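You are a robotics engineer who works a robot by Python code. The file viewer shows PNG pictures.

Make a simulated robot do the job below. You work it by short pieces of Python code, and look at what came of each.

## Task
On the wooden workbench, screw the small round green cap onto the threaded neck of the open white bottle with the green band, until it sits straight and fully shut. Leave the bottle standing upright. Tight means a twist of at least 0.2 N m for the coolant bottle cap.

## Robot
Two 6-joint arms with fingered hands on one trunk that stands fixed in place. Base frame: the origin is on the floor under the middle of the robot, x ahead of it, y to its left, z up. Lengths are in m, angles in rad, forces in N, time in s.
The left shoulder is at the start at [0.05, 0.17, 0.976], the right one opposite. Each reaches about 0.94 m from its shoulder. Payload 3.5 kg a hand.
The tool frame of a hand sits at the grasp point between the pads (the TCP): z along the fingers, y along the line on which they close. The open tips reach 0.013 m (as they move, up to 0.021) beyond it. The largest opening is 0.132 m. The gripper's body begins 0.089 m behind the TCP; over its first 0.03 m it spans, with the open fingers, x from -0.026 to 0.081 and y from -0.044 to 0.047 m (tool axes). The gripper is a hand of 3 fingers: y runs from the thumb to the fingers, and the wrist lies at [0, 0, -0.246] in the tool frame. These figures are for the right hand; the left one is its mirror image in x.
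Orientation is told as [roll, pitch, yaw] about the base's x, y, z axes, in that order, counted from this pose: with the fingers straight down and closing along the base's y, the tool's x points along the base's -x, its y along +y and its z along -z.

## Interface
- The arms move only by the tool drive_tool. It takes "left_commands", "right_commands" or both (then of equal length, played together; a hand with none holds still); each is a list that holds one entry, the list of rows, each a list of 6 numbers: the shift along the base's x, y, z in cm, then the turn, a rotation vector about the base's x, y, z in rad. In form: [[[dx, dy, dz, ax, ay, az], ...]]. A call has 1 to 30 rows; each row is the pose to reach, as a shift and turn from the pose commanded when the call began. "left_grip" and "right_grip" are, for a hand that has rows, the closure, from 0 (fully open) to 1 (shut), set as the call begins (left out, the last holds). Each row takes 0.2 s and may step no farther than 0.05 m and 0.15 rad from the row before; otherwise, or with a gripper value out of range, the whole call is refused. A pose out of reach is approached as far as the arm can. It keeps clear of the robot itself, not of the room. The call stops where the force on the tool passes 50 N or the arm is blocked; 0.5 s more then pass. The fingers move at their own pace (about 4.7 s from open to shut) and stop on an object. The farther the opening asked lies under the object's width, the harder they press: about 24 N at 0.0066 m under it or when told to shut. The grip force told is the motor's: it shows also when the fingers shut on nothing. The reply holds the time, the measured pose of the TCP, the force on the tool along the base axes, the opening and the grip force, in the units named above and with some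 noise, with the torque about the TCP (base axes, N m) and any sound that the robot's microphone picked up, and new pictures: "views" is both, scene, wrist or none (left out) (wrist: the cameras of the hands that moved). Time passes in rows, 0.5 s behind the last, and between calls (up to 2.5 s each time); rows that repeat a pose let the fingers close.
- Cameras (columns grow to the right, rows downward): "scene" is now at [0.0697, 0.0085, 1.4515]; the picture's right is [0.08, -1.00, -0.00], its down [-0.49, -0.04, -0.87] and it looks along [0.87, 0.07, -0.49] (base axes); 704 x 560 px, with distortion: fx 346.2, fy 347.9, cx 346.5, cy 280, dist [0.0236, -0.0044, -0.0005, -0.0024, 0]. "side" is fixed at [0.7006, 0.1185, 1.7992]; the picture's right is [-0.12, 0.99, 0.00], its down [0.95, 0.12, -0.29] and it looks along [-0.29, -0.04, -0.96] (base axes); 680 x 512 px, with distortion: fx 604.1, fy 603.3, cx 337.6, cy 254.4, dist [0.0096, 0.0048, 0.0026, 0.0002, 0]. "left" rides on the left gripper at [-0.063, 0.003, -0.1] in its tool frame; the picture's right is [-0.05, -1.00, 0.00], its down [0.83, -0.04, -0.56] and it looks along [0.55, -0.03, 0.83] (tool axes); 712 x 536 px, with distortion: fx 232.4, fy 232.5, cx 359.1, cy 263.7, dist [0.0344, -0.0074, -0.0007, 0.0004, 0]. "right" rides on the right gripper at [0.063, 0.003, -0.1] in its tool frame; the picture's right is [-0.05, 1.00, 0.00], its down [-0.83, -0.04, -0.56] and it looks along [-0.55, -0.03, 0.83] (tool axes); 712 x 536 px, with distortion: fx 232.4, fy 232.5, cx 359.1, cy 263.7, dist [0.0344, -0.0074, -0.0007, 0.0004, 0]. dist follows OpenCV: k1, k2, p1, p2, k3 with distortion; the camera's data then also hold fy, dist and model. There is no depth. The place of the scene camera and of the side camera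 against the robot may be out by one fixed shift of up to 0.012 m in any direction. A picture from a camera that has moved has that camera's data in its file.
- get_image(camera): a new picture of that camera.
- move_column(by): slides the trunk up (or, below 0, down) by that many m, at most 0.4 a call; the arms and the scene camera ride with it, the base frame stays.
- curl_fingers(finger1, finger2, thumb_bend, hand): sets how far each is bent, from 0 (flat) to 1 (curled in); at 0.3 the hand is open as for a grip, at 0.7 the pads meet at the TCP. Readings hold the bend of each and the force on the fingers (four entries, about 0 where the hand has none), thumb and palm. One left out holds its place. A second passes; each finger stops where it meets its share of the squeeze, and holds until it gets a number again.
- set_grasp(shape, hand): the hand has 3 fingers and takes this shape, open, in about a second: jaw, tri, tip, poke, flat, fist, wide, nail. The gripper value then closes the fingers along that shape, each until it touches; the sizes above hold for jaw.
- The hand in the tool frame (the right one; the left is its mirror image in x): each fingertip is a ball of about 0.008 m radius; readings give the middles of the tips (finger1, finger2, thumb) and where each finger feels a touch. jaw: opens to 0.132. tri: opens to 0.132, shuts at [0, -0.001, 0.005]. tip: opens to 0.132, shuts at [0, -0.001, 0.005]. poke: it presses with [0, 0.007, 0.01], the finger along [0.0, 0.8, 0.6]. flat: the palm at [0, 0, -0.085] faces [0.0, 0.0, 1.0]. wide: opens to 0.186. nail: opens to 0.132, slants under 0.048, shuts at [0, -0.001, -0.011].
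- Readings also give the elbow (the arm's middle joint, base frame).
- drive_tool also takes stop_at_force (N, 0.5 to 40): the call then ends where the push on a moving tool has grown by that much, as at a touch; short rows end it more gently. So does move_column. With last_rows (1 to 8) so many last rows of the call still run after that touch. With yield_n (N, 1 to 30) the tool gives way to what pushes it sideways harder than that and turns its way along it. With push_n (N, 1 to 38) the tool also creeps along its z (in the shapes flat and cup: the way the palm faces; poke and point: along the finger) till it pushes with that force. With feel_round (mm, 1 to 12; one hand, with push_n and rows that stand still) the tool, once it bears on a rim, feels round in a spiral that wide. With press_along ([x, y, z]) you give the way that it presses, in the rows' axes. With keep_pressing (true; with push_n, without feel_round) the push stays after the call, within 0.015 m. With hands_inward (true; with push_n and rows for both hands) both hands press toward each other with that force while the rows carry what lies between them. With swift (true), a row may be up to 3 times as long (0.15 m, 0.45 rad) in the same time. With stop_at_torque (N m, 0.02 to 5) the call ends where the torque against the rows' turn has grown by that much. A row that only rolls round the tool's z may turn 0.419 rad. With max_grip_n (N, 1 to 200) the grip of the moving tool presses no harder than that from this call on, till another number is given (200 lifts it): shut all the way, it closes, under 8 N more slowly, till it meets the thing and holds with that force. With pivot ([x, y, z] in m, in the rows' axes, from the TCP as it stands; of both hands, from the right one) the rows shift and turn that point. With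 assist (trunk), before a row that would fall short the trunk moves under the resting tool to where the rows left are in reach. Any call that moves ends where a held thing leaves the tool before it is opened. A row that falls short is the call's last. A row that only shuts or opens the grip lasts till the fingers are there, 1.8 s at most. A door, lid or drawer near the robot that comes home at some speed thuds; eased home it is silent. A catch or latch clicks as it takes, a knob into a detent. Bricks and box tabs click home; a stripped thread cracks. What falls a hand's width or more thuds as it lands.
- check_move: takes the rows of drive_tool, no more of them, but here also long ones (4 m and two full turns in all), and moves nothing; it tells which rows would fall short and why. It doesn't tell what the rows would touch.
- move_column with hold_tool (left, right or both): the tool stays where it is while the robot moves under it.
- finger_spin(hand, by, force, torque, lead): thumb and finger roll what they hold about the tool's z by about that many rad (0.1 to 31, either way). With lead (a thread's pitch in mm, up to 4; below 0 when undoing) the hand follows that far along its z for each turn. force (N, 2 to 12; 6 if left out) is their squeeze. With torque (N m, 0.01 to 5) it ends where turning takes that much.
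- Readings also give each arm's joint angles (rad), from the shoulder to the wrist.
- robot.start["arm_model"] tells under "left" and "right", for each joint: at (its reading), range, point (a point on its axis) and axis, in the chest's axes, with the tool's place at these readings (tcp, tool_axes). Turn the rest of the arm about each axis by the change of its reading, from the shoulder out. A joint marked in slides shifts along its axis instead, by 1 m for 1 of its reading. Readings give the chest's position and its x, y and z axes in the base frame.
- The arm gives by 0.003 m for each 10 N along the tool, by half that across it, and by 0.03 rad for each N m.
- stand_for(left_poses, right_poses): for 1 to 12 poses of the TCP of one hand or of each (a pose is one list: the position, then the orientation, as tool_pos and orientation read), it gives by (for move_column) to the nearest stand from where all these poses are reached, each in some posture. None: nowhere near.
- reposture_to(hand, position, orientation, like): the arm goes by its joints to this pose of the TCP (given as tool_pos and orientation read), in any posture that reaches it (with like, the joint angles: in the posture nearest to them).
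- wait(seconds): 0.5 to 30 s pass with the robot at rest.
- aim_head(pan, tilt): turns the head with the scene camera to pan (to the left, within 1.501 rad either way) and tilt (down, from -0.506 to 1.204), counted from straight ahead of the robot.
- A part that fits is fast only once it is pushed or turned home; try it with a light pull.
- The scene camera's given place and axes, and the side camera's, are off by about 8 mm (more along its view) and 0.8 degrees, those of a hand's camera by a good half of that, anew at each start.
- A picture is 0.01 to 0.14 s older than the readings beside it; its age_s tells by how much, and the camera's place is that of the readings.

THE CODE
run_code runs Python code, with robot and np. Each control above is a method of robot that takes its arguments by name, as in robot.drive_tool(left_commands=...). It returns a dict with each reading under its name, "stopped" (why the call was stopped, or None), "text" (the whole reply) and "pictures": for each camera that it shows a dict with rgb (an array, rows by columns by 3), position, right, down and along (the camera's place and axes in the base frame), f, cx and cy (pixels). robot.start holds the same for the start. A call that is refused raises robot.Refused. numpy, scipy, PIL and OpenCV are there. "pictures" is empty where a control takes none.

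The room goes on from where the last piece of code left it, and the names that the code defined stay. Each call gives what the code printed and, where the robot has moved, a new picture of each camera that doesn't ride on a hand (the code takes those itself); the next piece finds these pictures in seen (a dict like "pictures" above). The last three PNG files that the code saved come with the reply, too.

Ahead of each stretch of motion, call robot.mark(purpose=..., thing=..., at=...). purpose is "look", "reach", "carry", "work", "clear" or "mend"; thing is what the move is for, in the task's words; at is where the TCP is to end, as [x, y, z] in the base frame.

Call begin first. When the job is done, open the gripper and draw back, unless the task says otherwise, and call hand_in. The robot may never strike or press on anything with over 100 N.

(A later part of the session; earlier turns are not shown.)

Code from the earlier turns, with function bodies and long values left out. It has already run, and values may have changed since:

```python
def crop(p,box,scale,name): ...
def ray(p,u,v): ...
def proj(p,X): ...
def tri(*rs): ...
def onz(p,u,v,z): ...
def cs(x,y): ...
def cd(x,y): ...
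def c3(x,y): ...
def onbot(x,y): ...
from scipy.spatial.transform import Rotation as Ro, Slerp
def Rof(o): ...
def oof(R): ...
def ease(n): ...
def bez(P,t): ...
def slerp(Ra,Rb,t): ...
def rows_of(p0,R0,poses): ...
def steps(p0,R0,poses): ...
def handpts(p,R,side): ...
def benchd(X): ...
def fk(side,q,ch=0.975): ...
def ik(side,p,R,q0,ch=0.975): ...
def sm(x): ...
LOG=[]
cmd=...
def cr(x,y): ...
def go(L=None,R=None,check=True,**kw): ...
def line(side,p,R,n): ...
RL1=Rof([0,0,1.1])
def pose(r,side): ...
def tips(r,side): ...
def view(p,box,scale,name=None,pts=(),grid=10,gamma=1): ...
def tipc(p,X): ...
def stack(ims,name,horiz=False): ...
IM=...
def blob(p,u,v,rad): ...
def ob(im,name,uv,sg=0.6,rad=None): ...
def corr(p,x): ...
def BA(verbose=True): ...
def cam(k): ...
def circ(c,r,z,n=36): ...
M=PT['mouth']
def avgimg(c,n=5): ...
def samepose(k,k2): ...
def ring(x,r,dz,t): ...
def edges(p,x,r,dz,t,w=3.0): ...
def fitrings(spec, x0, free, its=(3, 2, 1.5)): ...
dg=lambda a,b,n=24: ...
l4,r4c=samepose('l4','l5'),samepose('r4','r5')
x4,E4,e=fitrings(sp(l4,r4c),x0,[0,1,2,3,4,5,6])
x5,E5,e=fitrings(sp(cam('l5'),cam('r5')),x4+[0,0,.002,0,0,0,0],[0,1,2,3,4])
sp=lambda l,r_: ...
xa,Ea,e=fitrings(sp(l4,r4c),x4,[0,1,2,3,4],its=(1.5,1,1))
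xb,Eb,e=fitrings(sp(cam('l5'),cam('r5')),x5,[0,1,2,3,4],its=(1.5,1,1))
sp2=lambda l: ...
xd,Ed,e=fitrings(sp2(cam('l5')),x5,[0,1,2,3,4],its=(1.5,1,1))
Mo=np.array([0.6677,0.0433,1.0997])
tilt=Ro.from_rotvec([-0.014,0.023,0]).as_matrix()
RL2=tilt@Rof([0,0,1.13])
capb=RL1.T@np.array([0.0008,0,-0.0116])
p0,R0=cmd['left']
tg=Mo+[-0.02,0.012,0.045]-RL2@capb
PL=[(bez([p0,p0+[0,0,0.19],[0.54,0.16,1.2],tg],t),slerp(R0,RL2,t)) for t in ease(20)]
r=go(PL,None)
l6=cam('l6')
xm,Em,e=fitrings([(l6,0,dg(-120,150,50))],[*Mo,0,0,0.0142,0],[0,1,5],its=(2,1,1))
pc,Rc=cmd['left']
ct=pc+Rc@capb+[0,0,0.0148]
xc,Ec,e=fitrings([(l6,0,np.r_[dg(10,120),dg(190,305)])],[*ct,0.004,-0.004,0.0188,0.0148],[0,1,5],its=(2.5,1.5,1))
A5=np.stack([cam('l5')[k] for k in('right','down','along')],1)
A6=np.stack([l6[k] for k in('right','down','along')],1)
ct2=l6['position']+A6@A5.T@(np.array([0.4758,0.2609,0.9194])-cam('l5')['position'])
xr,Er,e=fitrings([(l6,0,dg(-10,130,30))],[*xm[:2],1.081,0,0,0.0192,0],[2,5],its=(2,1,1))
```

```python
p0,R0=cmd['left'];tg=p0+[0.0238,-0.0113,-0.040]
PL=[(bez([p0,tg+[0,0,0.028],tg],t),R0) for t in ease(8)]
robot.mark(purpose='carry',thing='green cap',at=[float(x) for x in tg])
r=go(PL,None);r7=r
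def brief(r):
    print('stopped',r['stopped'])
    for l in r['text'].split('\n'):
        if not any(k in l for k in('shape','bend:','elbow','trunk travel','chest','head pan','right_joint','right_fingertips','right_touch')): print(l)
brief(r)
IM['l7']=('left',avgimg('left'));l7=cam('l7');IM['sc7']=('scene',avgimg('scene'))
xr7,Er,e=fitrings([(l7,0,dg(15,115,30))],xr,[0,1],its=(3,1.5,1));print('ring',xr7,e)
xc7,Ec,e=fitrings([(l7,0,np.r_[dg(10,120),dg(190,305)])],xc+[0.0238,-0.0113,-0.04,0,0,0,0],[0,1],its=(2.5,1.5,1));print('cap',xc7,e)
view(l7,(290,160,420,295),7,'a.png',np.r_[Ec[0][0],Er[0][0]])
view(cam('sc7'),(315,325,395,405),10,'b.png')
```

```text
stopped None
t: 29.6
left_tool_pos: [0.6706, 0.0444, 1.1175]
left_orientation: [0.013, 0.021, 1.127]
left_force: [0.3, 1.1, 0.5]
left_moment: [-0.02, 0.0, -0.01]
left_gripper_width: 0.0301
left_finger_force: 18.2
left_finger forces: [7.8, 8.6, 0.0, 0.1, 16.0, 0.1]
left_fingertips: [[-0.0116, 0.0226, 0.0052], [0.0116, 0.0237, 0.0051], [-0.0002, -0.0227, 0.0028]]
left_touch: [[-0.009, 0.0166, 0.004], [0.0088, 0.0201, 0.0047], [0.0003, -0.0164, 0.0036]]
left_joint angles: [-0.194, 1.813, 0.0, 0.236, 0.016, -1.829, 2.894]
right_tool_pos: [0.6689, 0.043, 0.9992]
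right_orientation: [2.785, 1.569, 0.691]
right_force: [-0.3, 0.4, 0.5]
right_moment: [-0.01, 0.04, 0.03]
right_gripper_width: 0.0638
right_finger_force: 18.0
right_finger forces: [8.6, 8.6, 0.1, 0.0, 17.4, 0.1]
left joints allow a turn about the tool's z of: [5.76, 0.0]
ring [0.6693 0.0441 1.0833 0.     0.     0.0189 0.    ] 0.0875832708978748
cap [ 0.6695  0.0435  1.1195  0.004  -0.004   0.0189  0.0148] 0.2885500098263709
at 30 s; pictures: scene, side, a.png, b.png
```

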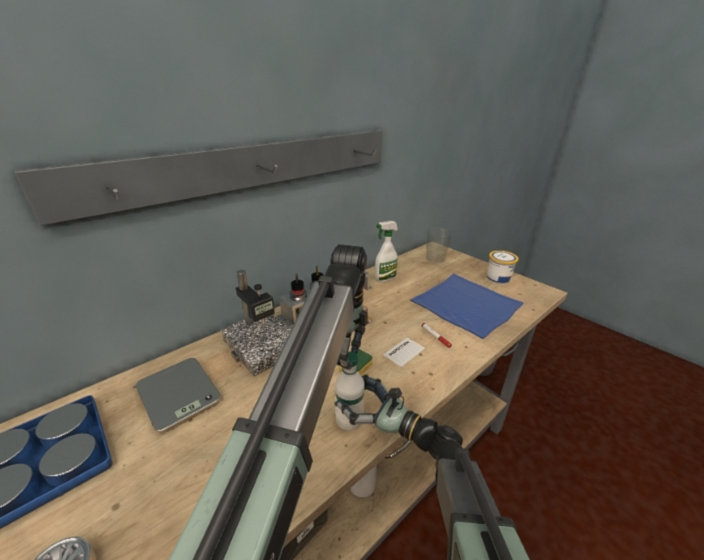

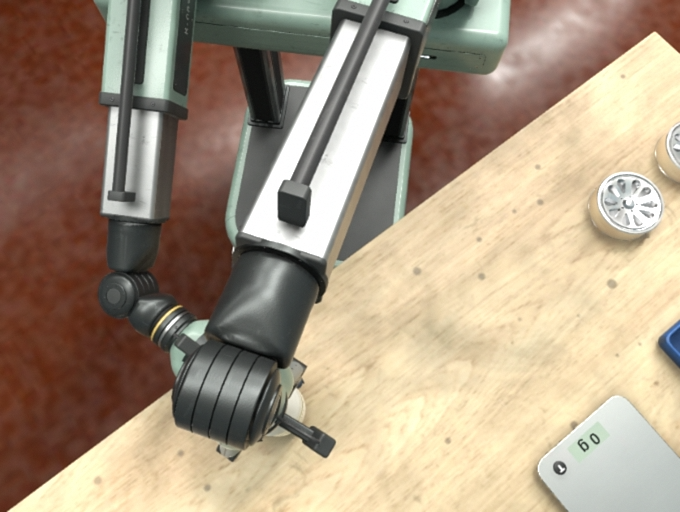

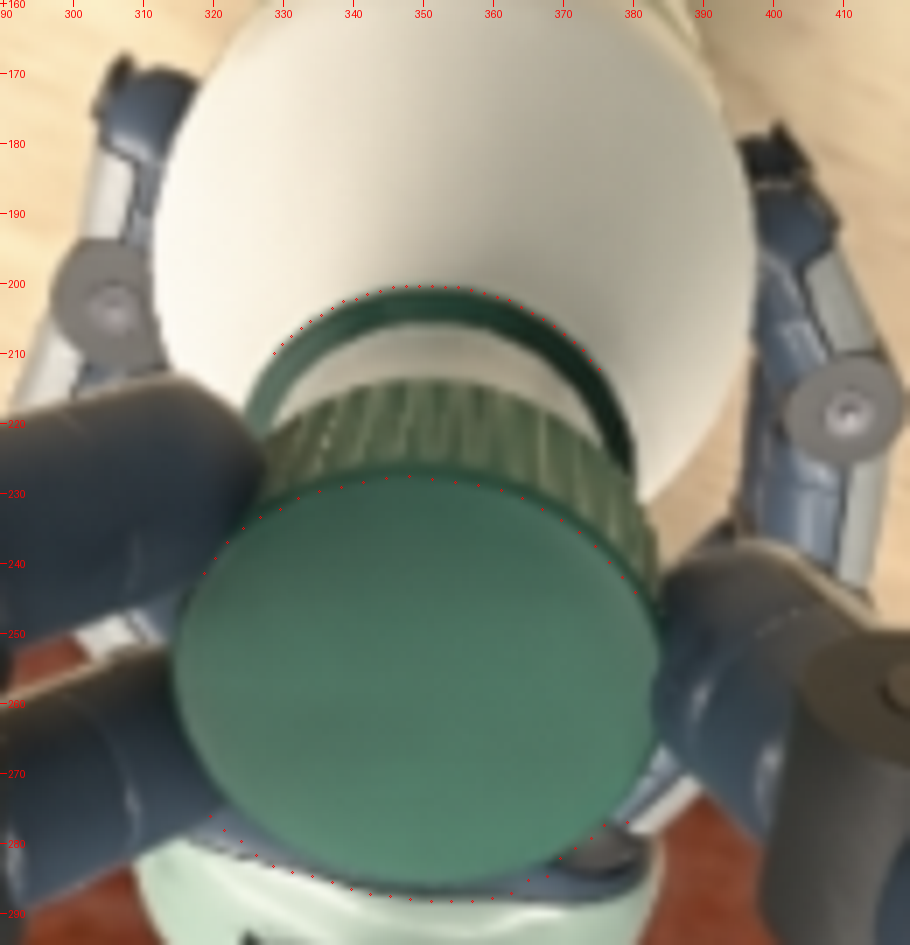

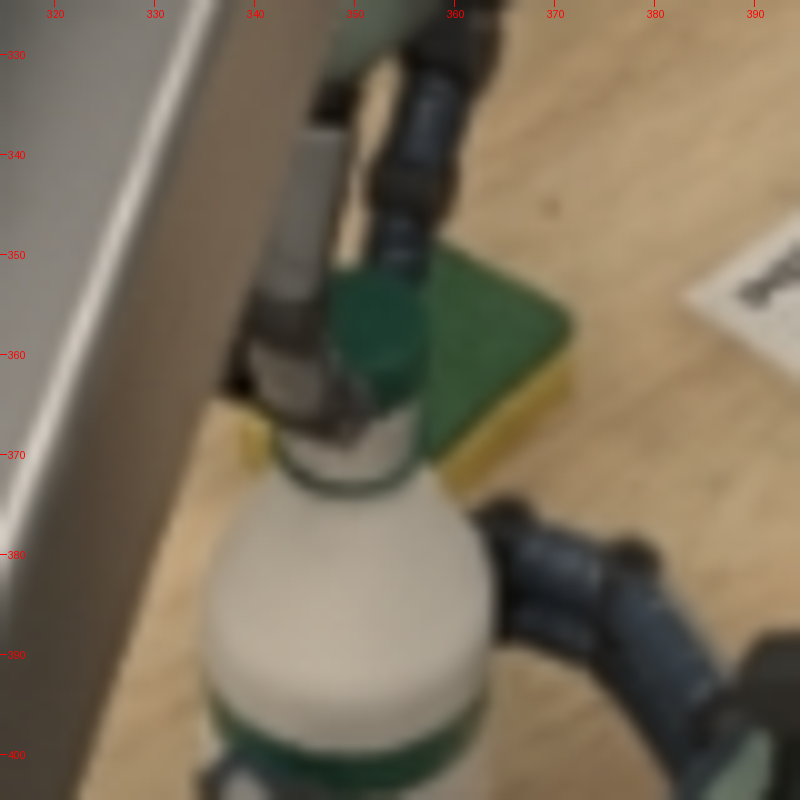

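```python
p0,R0=cmd['left'];pre=p0.copy()
PL=[(p0+np.array([0,0.0002*min(k,2)/2,-0.0015*k]),R0) for k in range(1,13)]
robot.mark(purpose='carry',thing='green cap',at=[float(x) for x in p0+[0,0,-0.014]])
r=go(PL,None,check=False,stop_at_force=4);r8=r;brief(r)
IM['l8']=('left',avgimg('left'));l8=cam('l8');IM['sc8']=('scene',avgimg('scene'))
xr8,Er,e=fitrings([(l8,0,dg(15,115,30))],xr,[0,1],its=(2,1.5,1));print('ring',xr8,e)
view(l8,(290,160,420,295),7,'a.png')
view(cam('sc8'),(315,325,395,405),10,'b.png')
```

```text
stopped stopped in row 6 (left hand): the force on the tool changed by as much as was asked; the commanded pose now lies on the row's line, as far along as the tool got
t: 31.3
left_tool_pos: [0.672, 0.0448, 1.1122]
left_orientation: [0.013, 0.021, 1.127]
left_force: [-0.1, 0.2, 1.7]
left_moment: [0.02, 0.03, 0.0]
left_gripper_width: 0.0301
left_finger_force: 17.8
left_finger forces: [8.0, 9.5, 0.1, 0.1, 16.5, 0.0]
left_fingertips: [[-0.0116, 0.0226, 0.0052], [0.0119, 0.0227, 0.0051], [-0.0002, -0.0227, 0.0028]]
left_touch: [[-0.0098, 0.0172, 0.0038], [0.0097, 0.0189, 0.0055], [-0.0006, -0.0171, 0.0034]]
left_joint angles: [-0.194, 1.806, 0.0, 0.236, 0.016, -1.824, 2.894]
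right_tool_pos: [0.6689, 0.0431, 0.9992]
right_orientation: [2.75, 1.567, 0.655]
right_force: [0.7, 1.7, -0.1]
right_moment: [-0.01, 0.0, -0.01]
right_gripper_width: 0.0638
right_finger_force: 17.5
right_finger forces: [8.5, 8.6, 0.1, 0.0, 17.4, 0.0]
left joints allow a turn about the tool's z of: [5.76, 0.0]
stopped in row 6 (left hand): the force on the tool changed by as much as was asked; the commanded pose now lies on the row's line, as far along as the tool got
ring [0.6696 0.044  1.0833 0.     0.     0.0189 0.    ] 0.0500117489231804
at 31 s; pictures: scene, side, a.png, b.png
```

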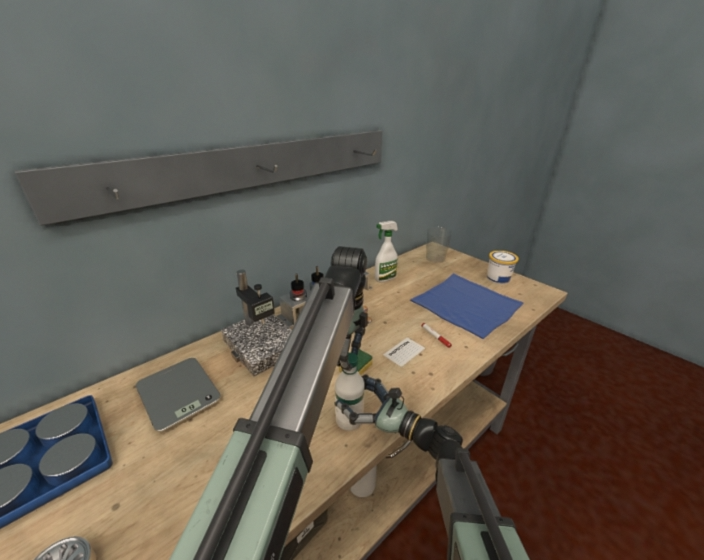

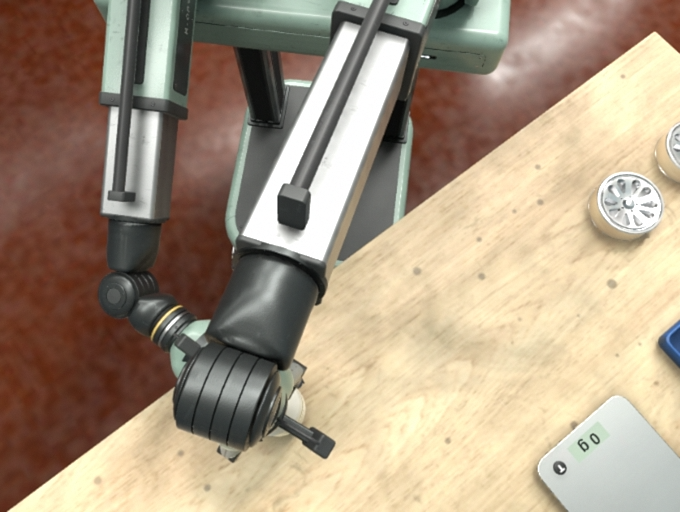

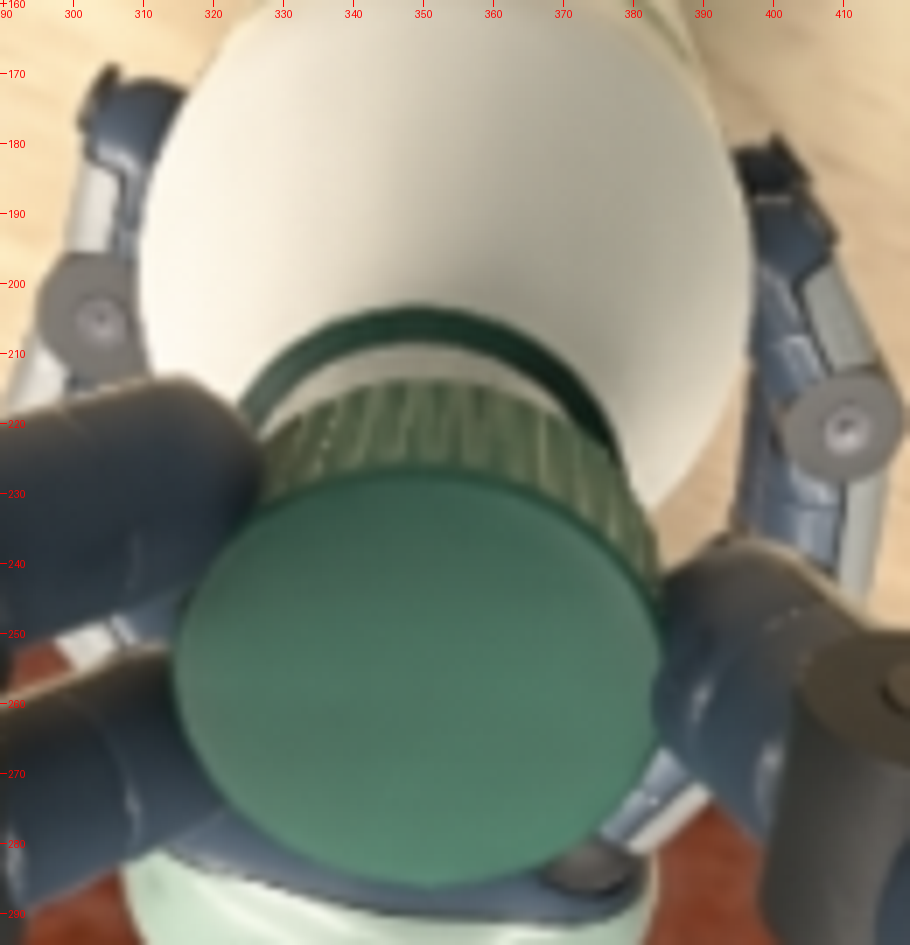

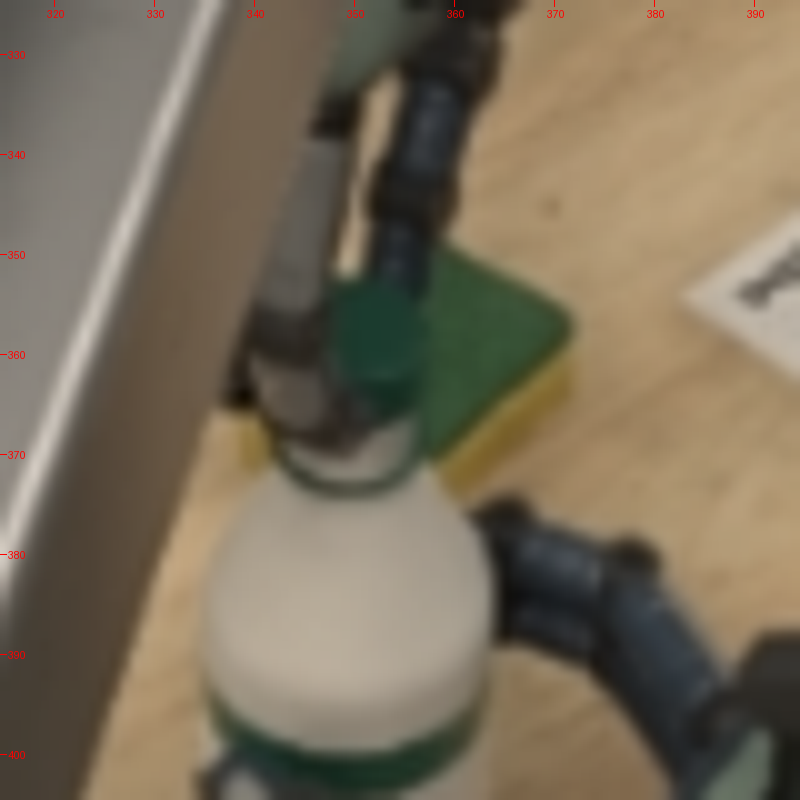

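```python
def axes(p):return np.stack([p[k] for k in('right','down','along')],1)
capc=axes(l6).T@(np.array([0.6446,0.0547,1.1590])-l6['position'])
for p,xr_ in((l7,xr7),(l8,xr8)):
    c=p['position']+axes(p)@capc;print(c,c[:2]-xr_[:2])
    xb_,E_,e=fitrings([(p,1,dg(0,100,30))],[*c,0,0,0.0188,0.0148],[0,1],its=(2,1.5,1));print('lower rim',xb_[:2]-xr_[:2],e)
```

```text
[0.6698 0.0435 1.118 ] [ 0.0004 -0.0006]
lower rim [ 0.0008 -0.0003] 0.11947196158131795
[0.6711 0.0434 1.1144] [ 0.0015 -0.0006]
lower rim [ 0.0019 -0.0003] 0.12781239496242108
at 31 s; pictures: none, as the robot has not moved
```

```python
rows=[[-0.17*min(k,3)/3,0.045*min(k,3)/3,0,0,0,0] for k in range(1,13)]
robot.mark(purpose='carry',thing='green cap',at=[0.670,0.045,1.103])
r=robot.drive_tool(left_commands=[rows],push_n=4,press_along=[0,0,-1]);LOG.append(r);r9=r;brief(r)
def lookL(tag):
    IM['l'+tag]=('left',avgimg('left'));p=cam('l'+tag);IM['sc'+tag]=('scene',avgimg('scene'))
    view(p,(290,160,420,295),7,'a.png');view(cam('sc'+tag),(315,325,395,405),10,'b.png')
    print('cap top by hand',p['position']+axes(p)@capc);return p
l9=lookL('9')
```

```text
stopped None
t: 33.9
left_tool_pos: [0.6693, 0.045, 1.1013]
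left_orientation: [0.011, 0.017, 1.127]
left_force: [-0.5, 0.2, 4.9]
left_mean force: [-0.37, -0.19, 0.45]
left_moment: [0.0, 0.01, -0.05]
left_gripper_width: 0.0303
left_finger_force: 17.4
left_finger forces: [8.9, 9.0, 0.1, 0.0, 16.8, 0.1]
left_fingertips: [[-0.0126, 0.021, 0.0049], [0.0119, 0.0227, 0.0051], [-0.0003, -0.0232, 0.0032]]
left_touch: [[-0.0087, 0.0167, 0.0036], [0.0097, 0.0181, 0.0046], [-0.0005, -0.0173, 0.0031]]
left_joint angles: [-0.194, 1.792, 0.0, 0.232, 0.016, -1.806, 2.894]
right_tool_pos: [0.6687, 0.0427, 0.9992]
right_orientation: [2.682, 1.566, 0.586]
right_force: [0.5, 0.6, 0.2]
right_mean force: [-0.03, 0.27, -0.17]
right_moment: [0.02, -0.02, 0.01]
right_gripper_width: 0.0637
right_finger_force: 18.1
right_finger forces: [9.1, 8.8, 0.1, 0.1, 17.5, 0.0]
left joints allow a turn about the tool's z of: [5.76, 0.0]
cap top by hand [0.6681 0.0433 1.1036]
at 34 s; pictures: scene, side, a.png, b.png
```

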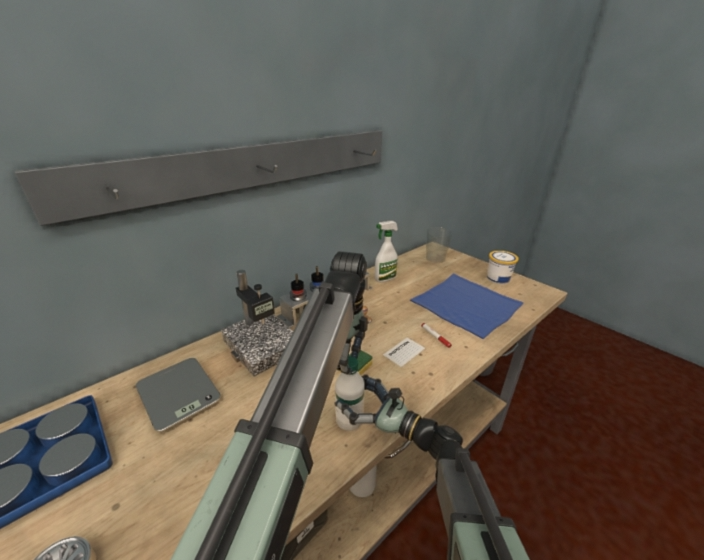

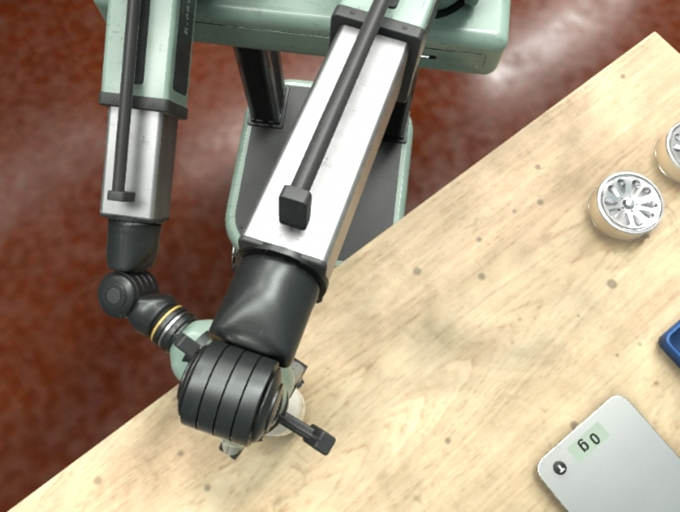

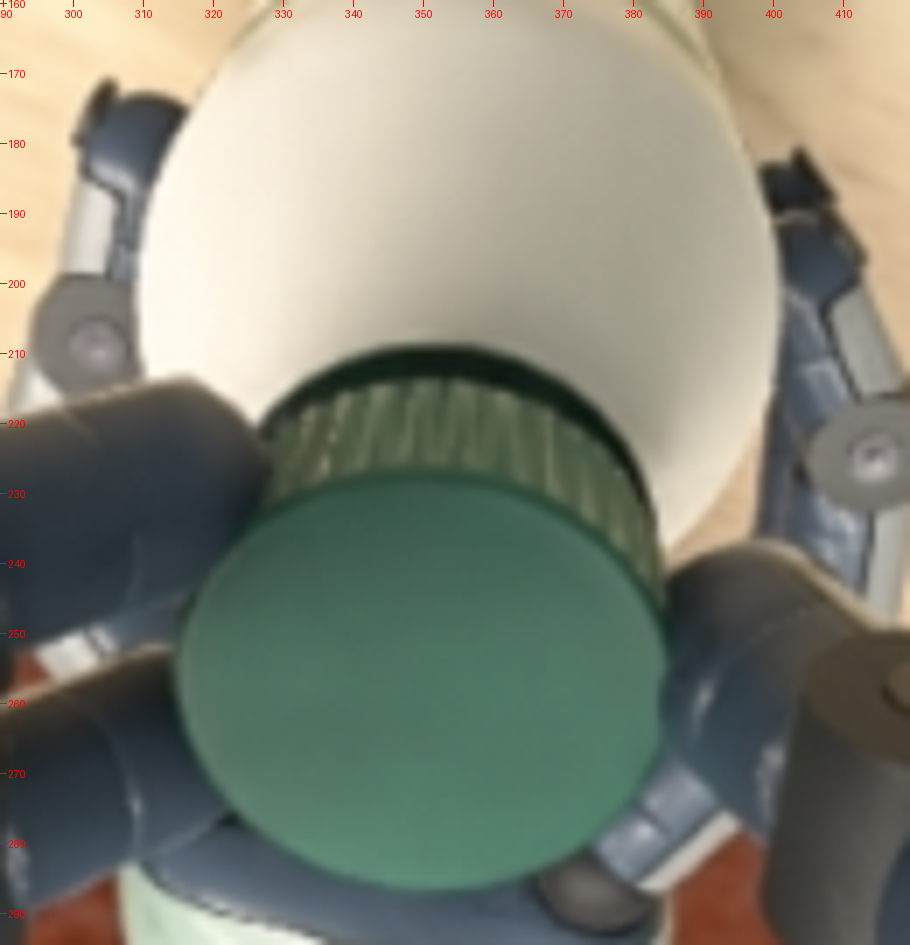

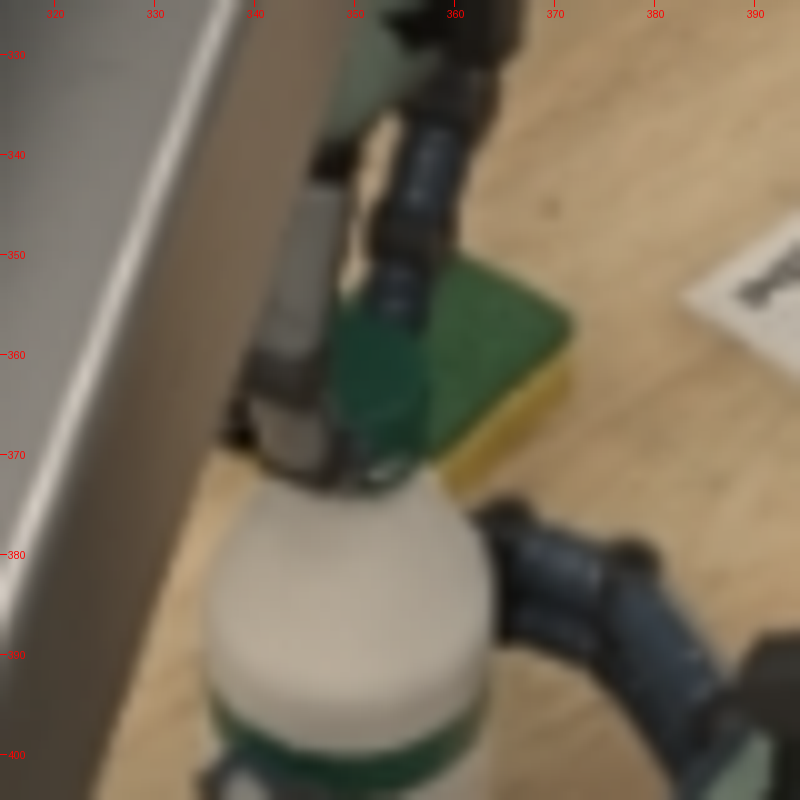

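```python
IM['r9']=('right',avgimg('right',2))
pvt=pose(r9,'left')[1].T@np.array([-0.0012,-0.0011,-0.004])
rows=[[0,0,0,0,0,-0.13*k] for k in range(1,31)]
print(robot.check_move(left_commands=[rows])['text'])
robot.mark(purpose='work',thing='green cap',at=[0.668,0.044,1.099])
r=robot.drive_tool(left_commands=[rows],push_n=4,press_along=[0,0,-1],pivot=[-0.0012,-0.0011,-0.004],stop_at_torque=0.22);LOG.append(r);r10=r;brief(r)
l10=lookL('10');IM['r10']=('right',avgimg('right',2))
stack([view(cam('r9'),(220,0,540,460),2,grid=50),view(cam('r10'),(220,0,540,460),2,grid=50)],'c.png',True)
```

```text
every row is in reach
left fingertips at the last pose, as now bent (base frame): [[0.666, 0.021, 1.095], [0.689, 0.028, 1.095], [0.661, 0.067, 1.096]]
stopped None
t: 40.5
left_tool_pos: [0.6666, 0.0441, 1.1005]
left_orientation: [0.012, 0.021, -2.765]
left_force: [-1.5, 1.2, 2.9]
left_moment: [0.03, 0.0, 0.02]
left_gripper_width: 0.0302
left_finger_force: 18.5
left_finger forces: [8.5, 8.9, 0.0, 0.1, 18.1, 0.0]
left_fingertips: [[-0.0126, 0.021, 0.0049], [0.0119, 0.0227, 0.0051], [-0.0003, -0.0232, 0.0032]]
left_touch: [[-0.0087, 0.0171, 0.0034], [0.0087, 0.0178, 0.0039], [0.0001, -0.0174, 0.002]]
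left_joint angles: [-0.202, 1.794, 0.0, 0.218, 0.0, -1.77, -0.995]
right_tool_pos: [0.669, 0.0427, 0.9993]
right_orientation: [-2.988, 1.568, 1.199]
right_force: [2.2, -1.1, -0.3]
right_moment: [0.04, 0.03, -0.04]
right_gripper_width: 0.0637
right_finger_force: 17.9
right_finger forces: [9.6, 9.2, 0.1, 0.1, 16.9, 0.0]
left joints allow a turn about the tool's z of: [1.92, -4.014]
cap top by hand [0.6681 0.0455 1.1023]
at 40 s; pictures: scene, side, a.png, b.png, c.png
```

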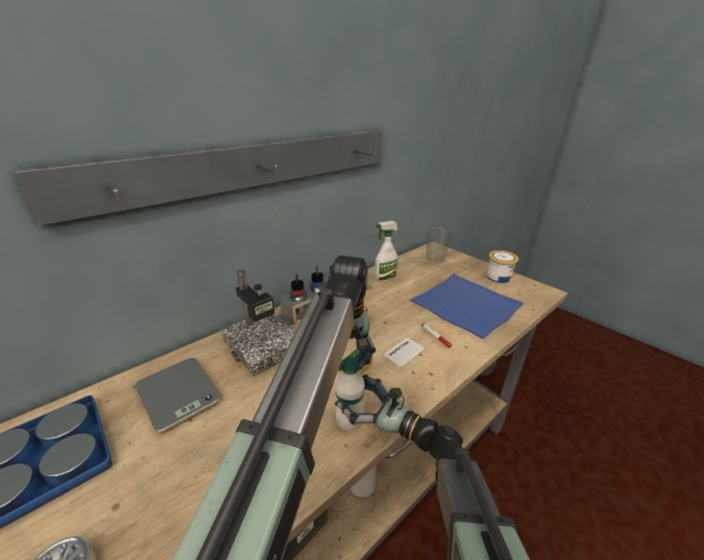

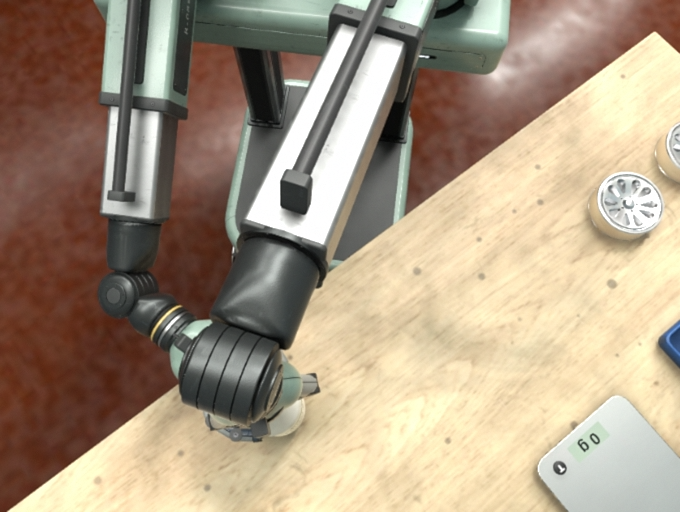

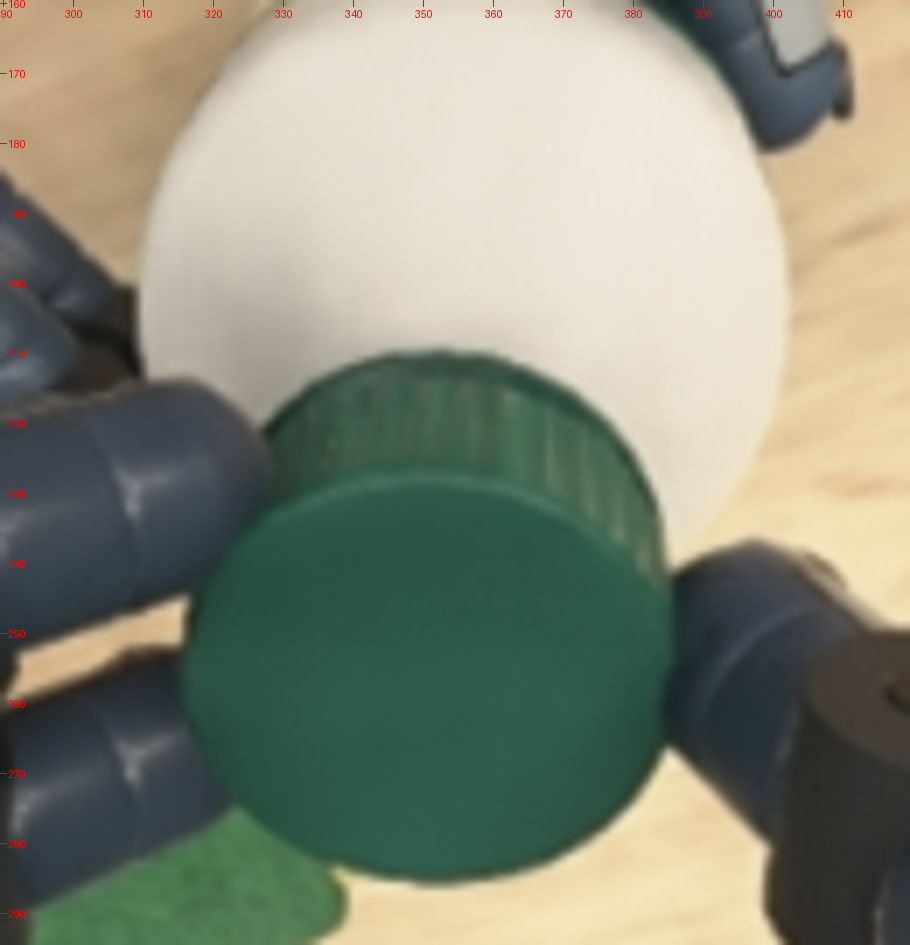

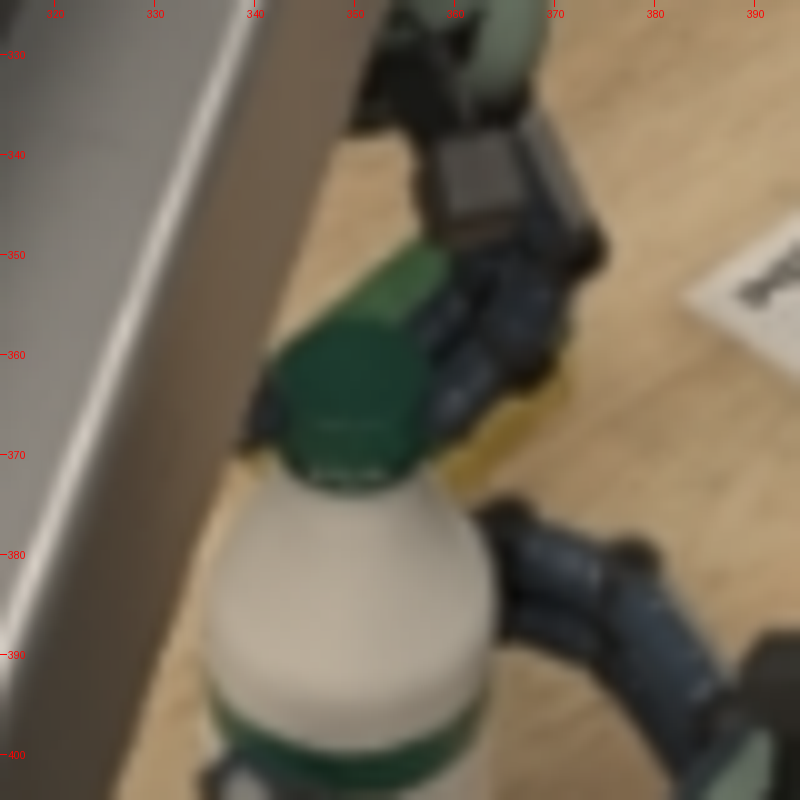

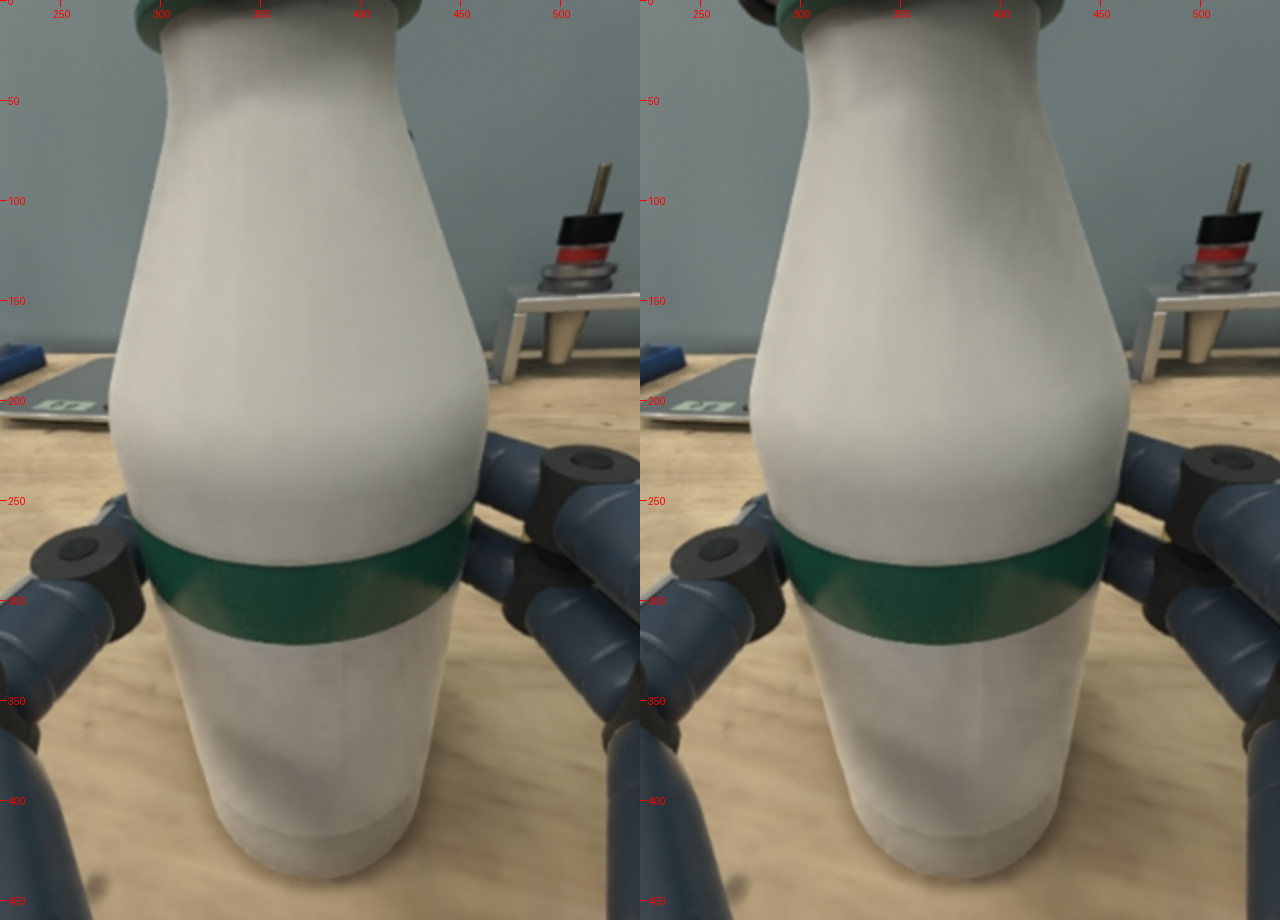

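```python
pv=pose(r10,'left')[1]@pvt;print(pv)
rows=[[-0.03*min(k,6)/6,0.02*min(k,6)/6,0,0,0,-0.063*k] for k in range(1,31)]
print(robot.check_move(left_commands=[rows])['text'])
robot.mark(purpose='work',thing='green cap',at=[0.668,0.044,1.099])
r=robot.drive_tool(left_commands=[rows],push_n=4,press_along=[0,0,-1],pivot=[float(x) for x in pv],stop_at_torque=0.27);LOG.append(r);r11=r;brief(r)
l11=lookL('11');IM['r11']=('right',avgimg('right',2))
stack([view(cam('r9'),(220,0,540,460),2,grid=50),view(cam('r11'),(220,0,540,460),2,grid=50)],'c.png',True)
```

```text
[ 0.0016 -0.     -0.004 ]
every row is in reach
left fingertips at the last pose, as now bent (base frame): [[0.645, 0.055, 1.094], [0.644, 0.031, 1.095], [0.689, 0.046, 1.095]]
stopped stopped in row 13 (left hand): the torque grew by the amount asked; the commanded pose is now the measured one
t: 44.3
left_tool_pos: [0.6667, 0.0441, 1.0993]
left_orientation: [0.016, 0.023, 2.759]
left_force: [0.1, 0.3, 0.2]
left_moment: [-0.01, 0.03, 0.23]
left_gripper_width: 0.0302
left_finger_force: 18.0
left_finger forces: [7.6, 10.6, 0.0, 0.1, 17.1, 0.0]
left_fingertips: [[-0.0124, 0.0222, 0.0049], [0.0119, 0.0227, 0.0051], [-0.0003, -0.0232, 0.0032]]
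left_touch: [[-0.0078, 0.0173, 0.0039], [0.0089, 0.0186, 0.0035], [0.0002, -0.0166, 0.003]]
left_joint angles: [-0.192, 1.792, 0.0, 0.22, 0.019, -1.773, -1.759]
right_tool_pos: [0.6697, 0.0411, 0.9977]
right_orientation: [-3.01, 1.568, 1.162]
right_force: [0.0, -0.6, -0.1]
right_moment: [0.01, 0.02, -0.22]
right_gripper_width: 0.0637
right_finger_force: 17.6
right_finger forces: [9.3, 9.1, 0.0, 0.1, 17.8, 0.1]
left joints allow a turn about the tool's z of: [1.222, -4.712]
stopped in row 13 (left hand): the torque grew by the amount asked; the commanded pose is now the measured one
cap top by hand [0.6693 0.0443 1.1018]
at 44 s; pictures: scene, side, a.png, b.png, c.png
```

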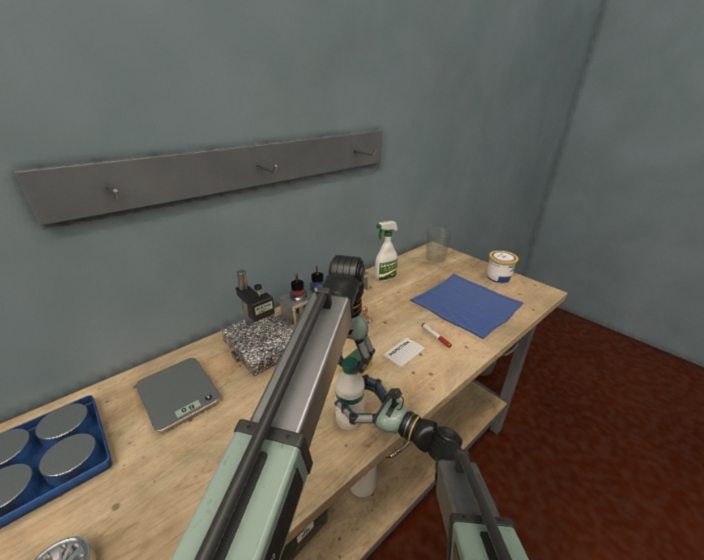

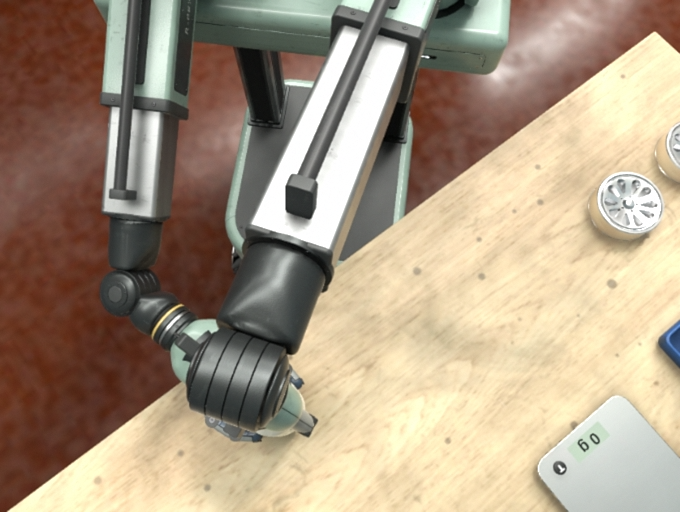

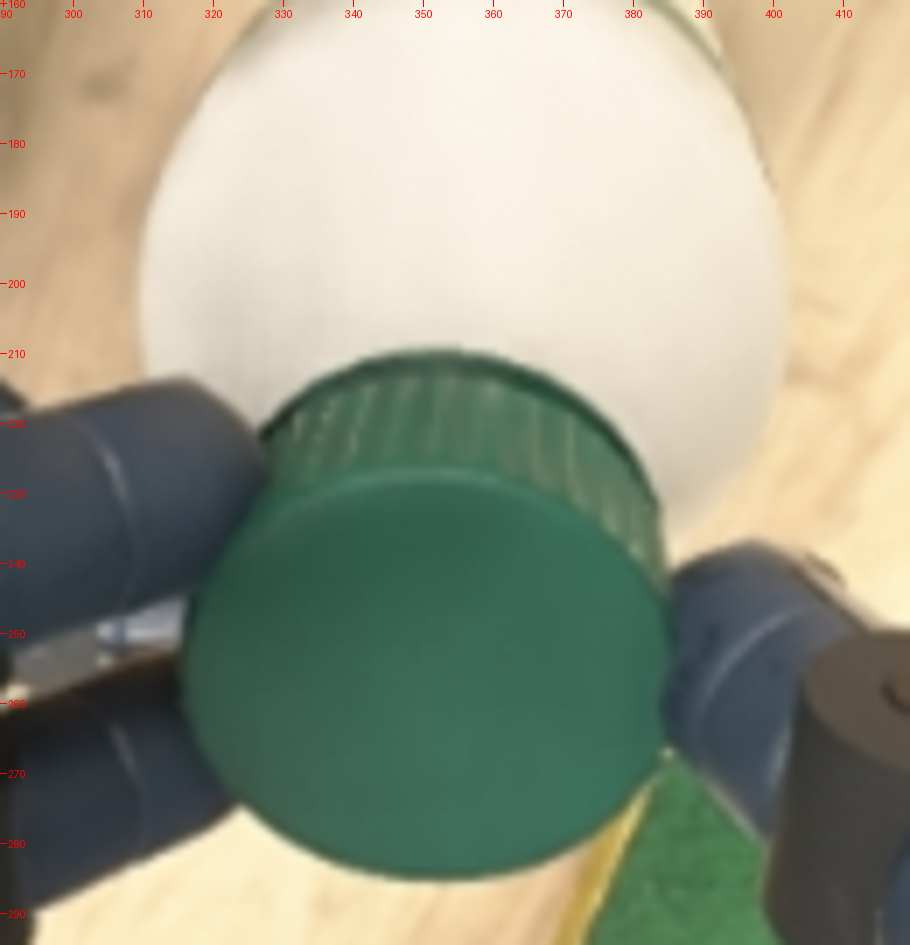

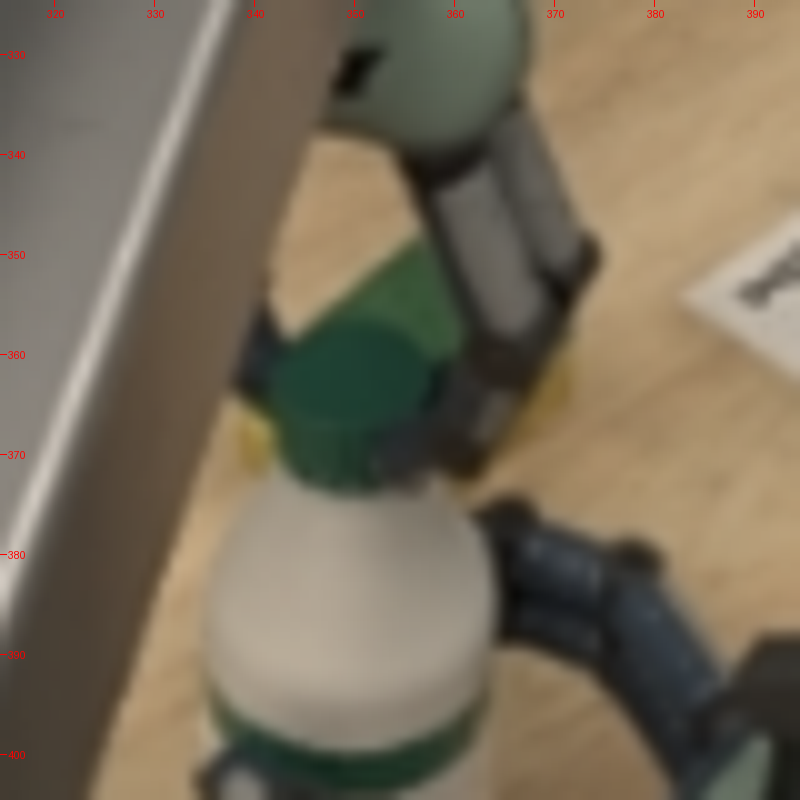

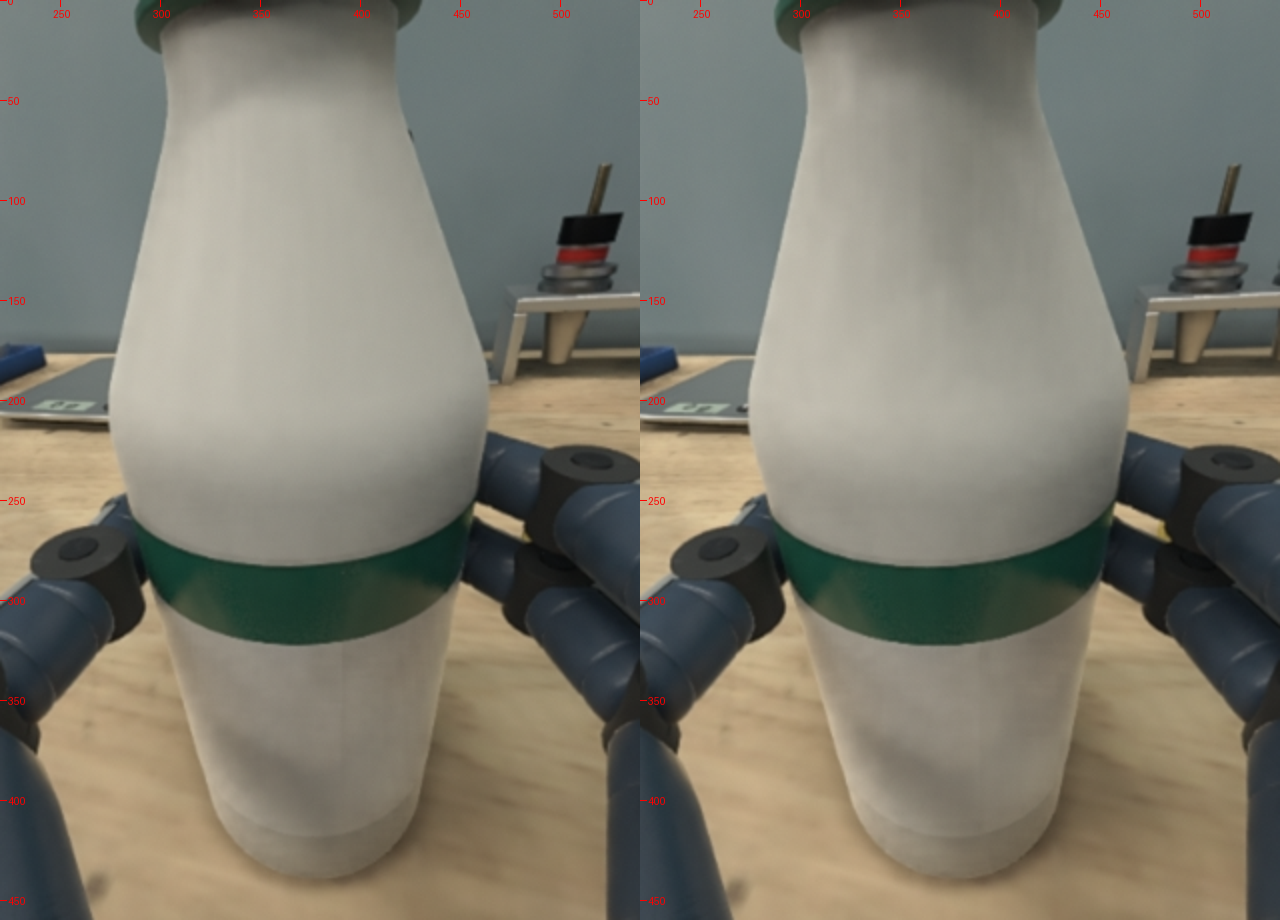

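```python
pv=pose(r11,'left')[1]@pvt
rows=[[0,0,0,0,0,-0.015*k] for k in range(1,7)]
robot.mark(purpose='work',thing='green cap',at=[0.667,0.044,1.099])
r=robot.drive_tool(left_commands=[rows],pivot=[float(x) for x in pv],stop_at_torque=0.12);LOG.append(r);r12=r;brief(r)
l12=lookL('12')
```

```text
stopped stopped in row 6 (left hand): the torque grew by the amount asked; the commanded pose is now the measured one
t: 46.5
left_tool_pos: [0.6682, 0.0459, 1.101]
left_orientation: [0.018, 0.021, 2.68]
left_force: [0.0, -0.2, -0.9]
left_moment: [-0.01, 0.01, 0.3]
left_gripper_width: 0.0304
left_finger_force: 18.4
left_finger forces: [7.1, 11.5, 0.0, 0.1, 16.8, 0.1]
left_fingertips: [[-0.0124, 0.0222, 0.0049], [0.0119, 0.0227, 0.0051], [-0.0003, -0.0232, 0.0032]]
left_touch: [[-0.0095, 0.0177, 0.0046], [0.0088, 0.0174, 0.0043], [0.0007, -0.0172, 0.0027]]
left_joint angles: [-0.19, 1.791, 0.0, 0.222, 0.023, -1.777, -1.836]
right_tool_pos: [0.6708, 0.043, 0.9987]
right_orientation: [-3.004, 1.567, 1.156]
right_force: [-0.1, 0.7, 0.3]
right_moment: [-0.02, -0.06, -0.29]
right_gripper_width: 0.0637
right_finger_force: 18.0
right_finger forces: [9.0, 9.0, 0.0, 0.1, 18.5, 0.0]
left joints allow a turn about the tool's z of: [1.047, -4.712]
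stopped in row 6 (left hand): the torque grew by the amount asked; the commanded pose is now the measured one
cap top by hand [0.6699 0.0444 1.1009]
at 46 s; pictures: scene, side, a.png, b.png
```

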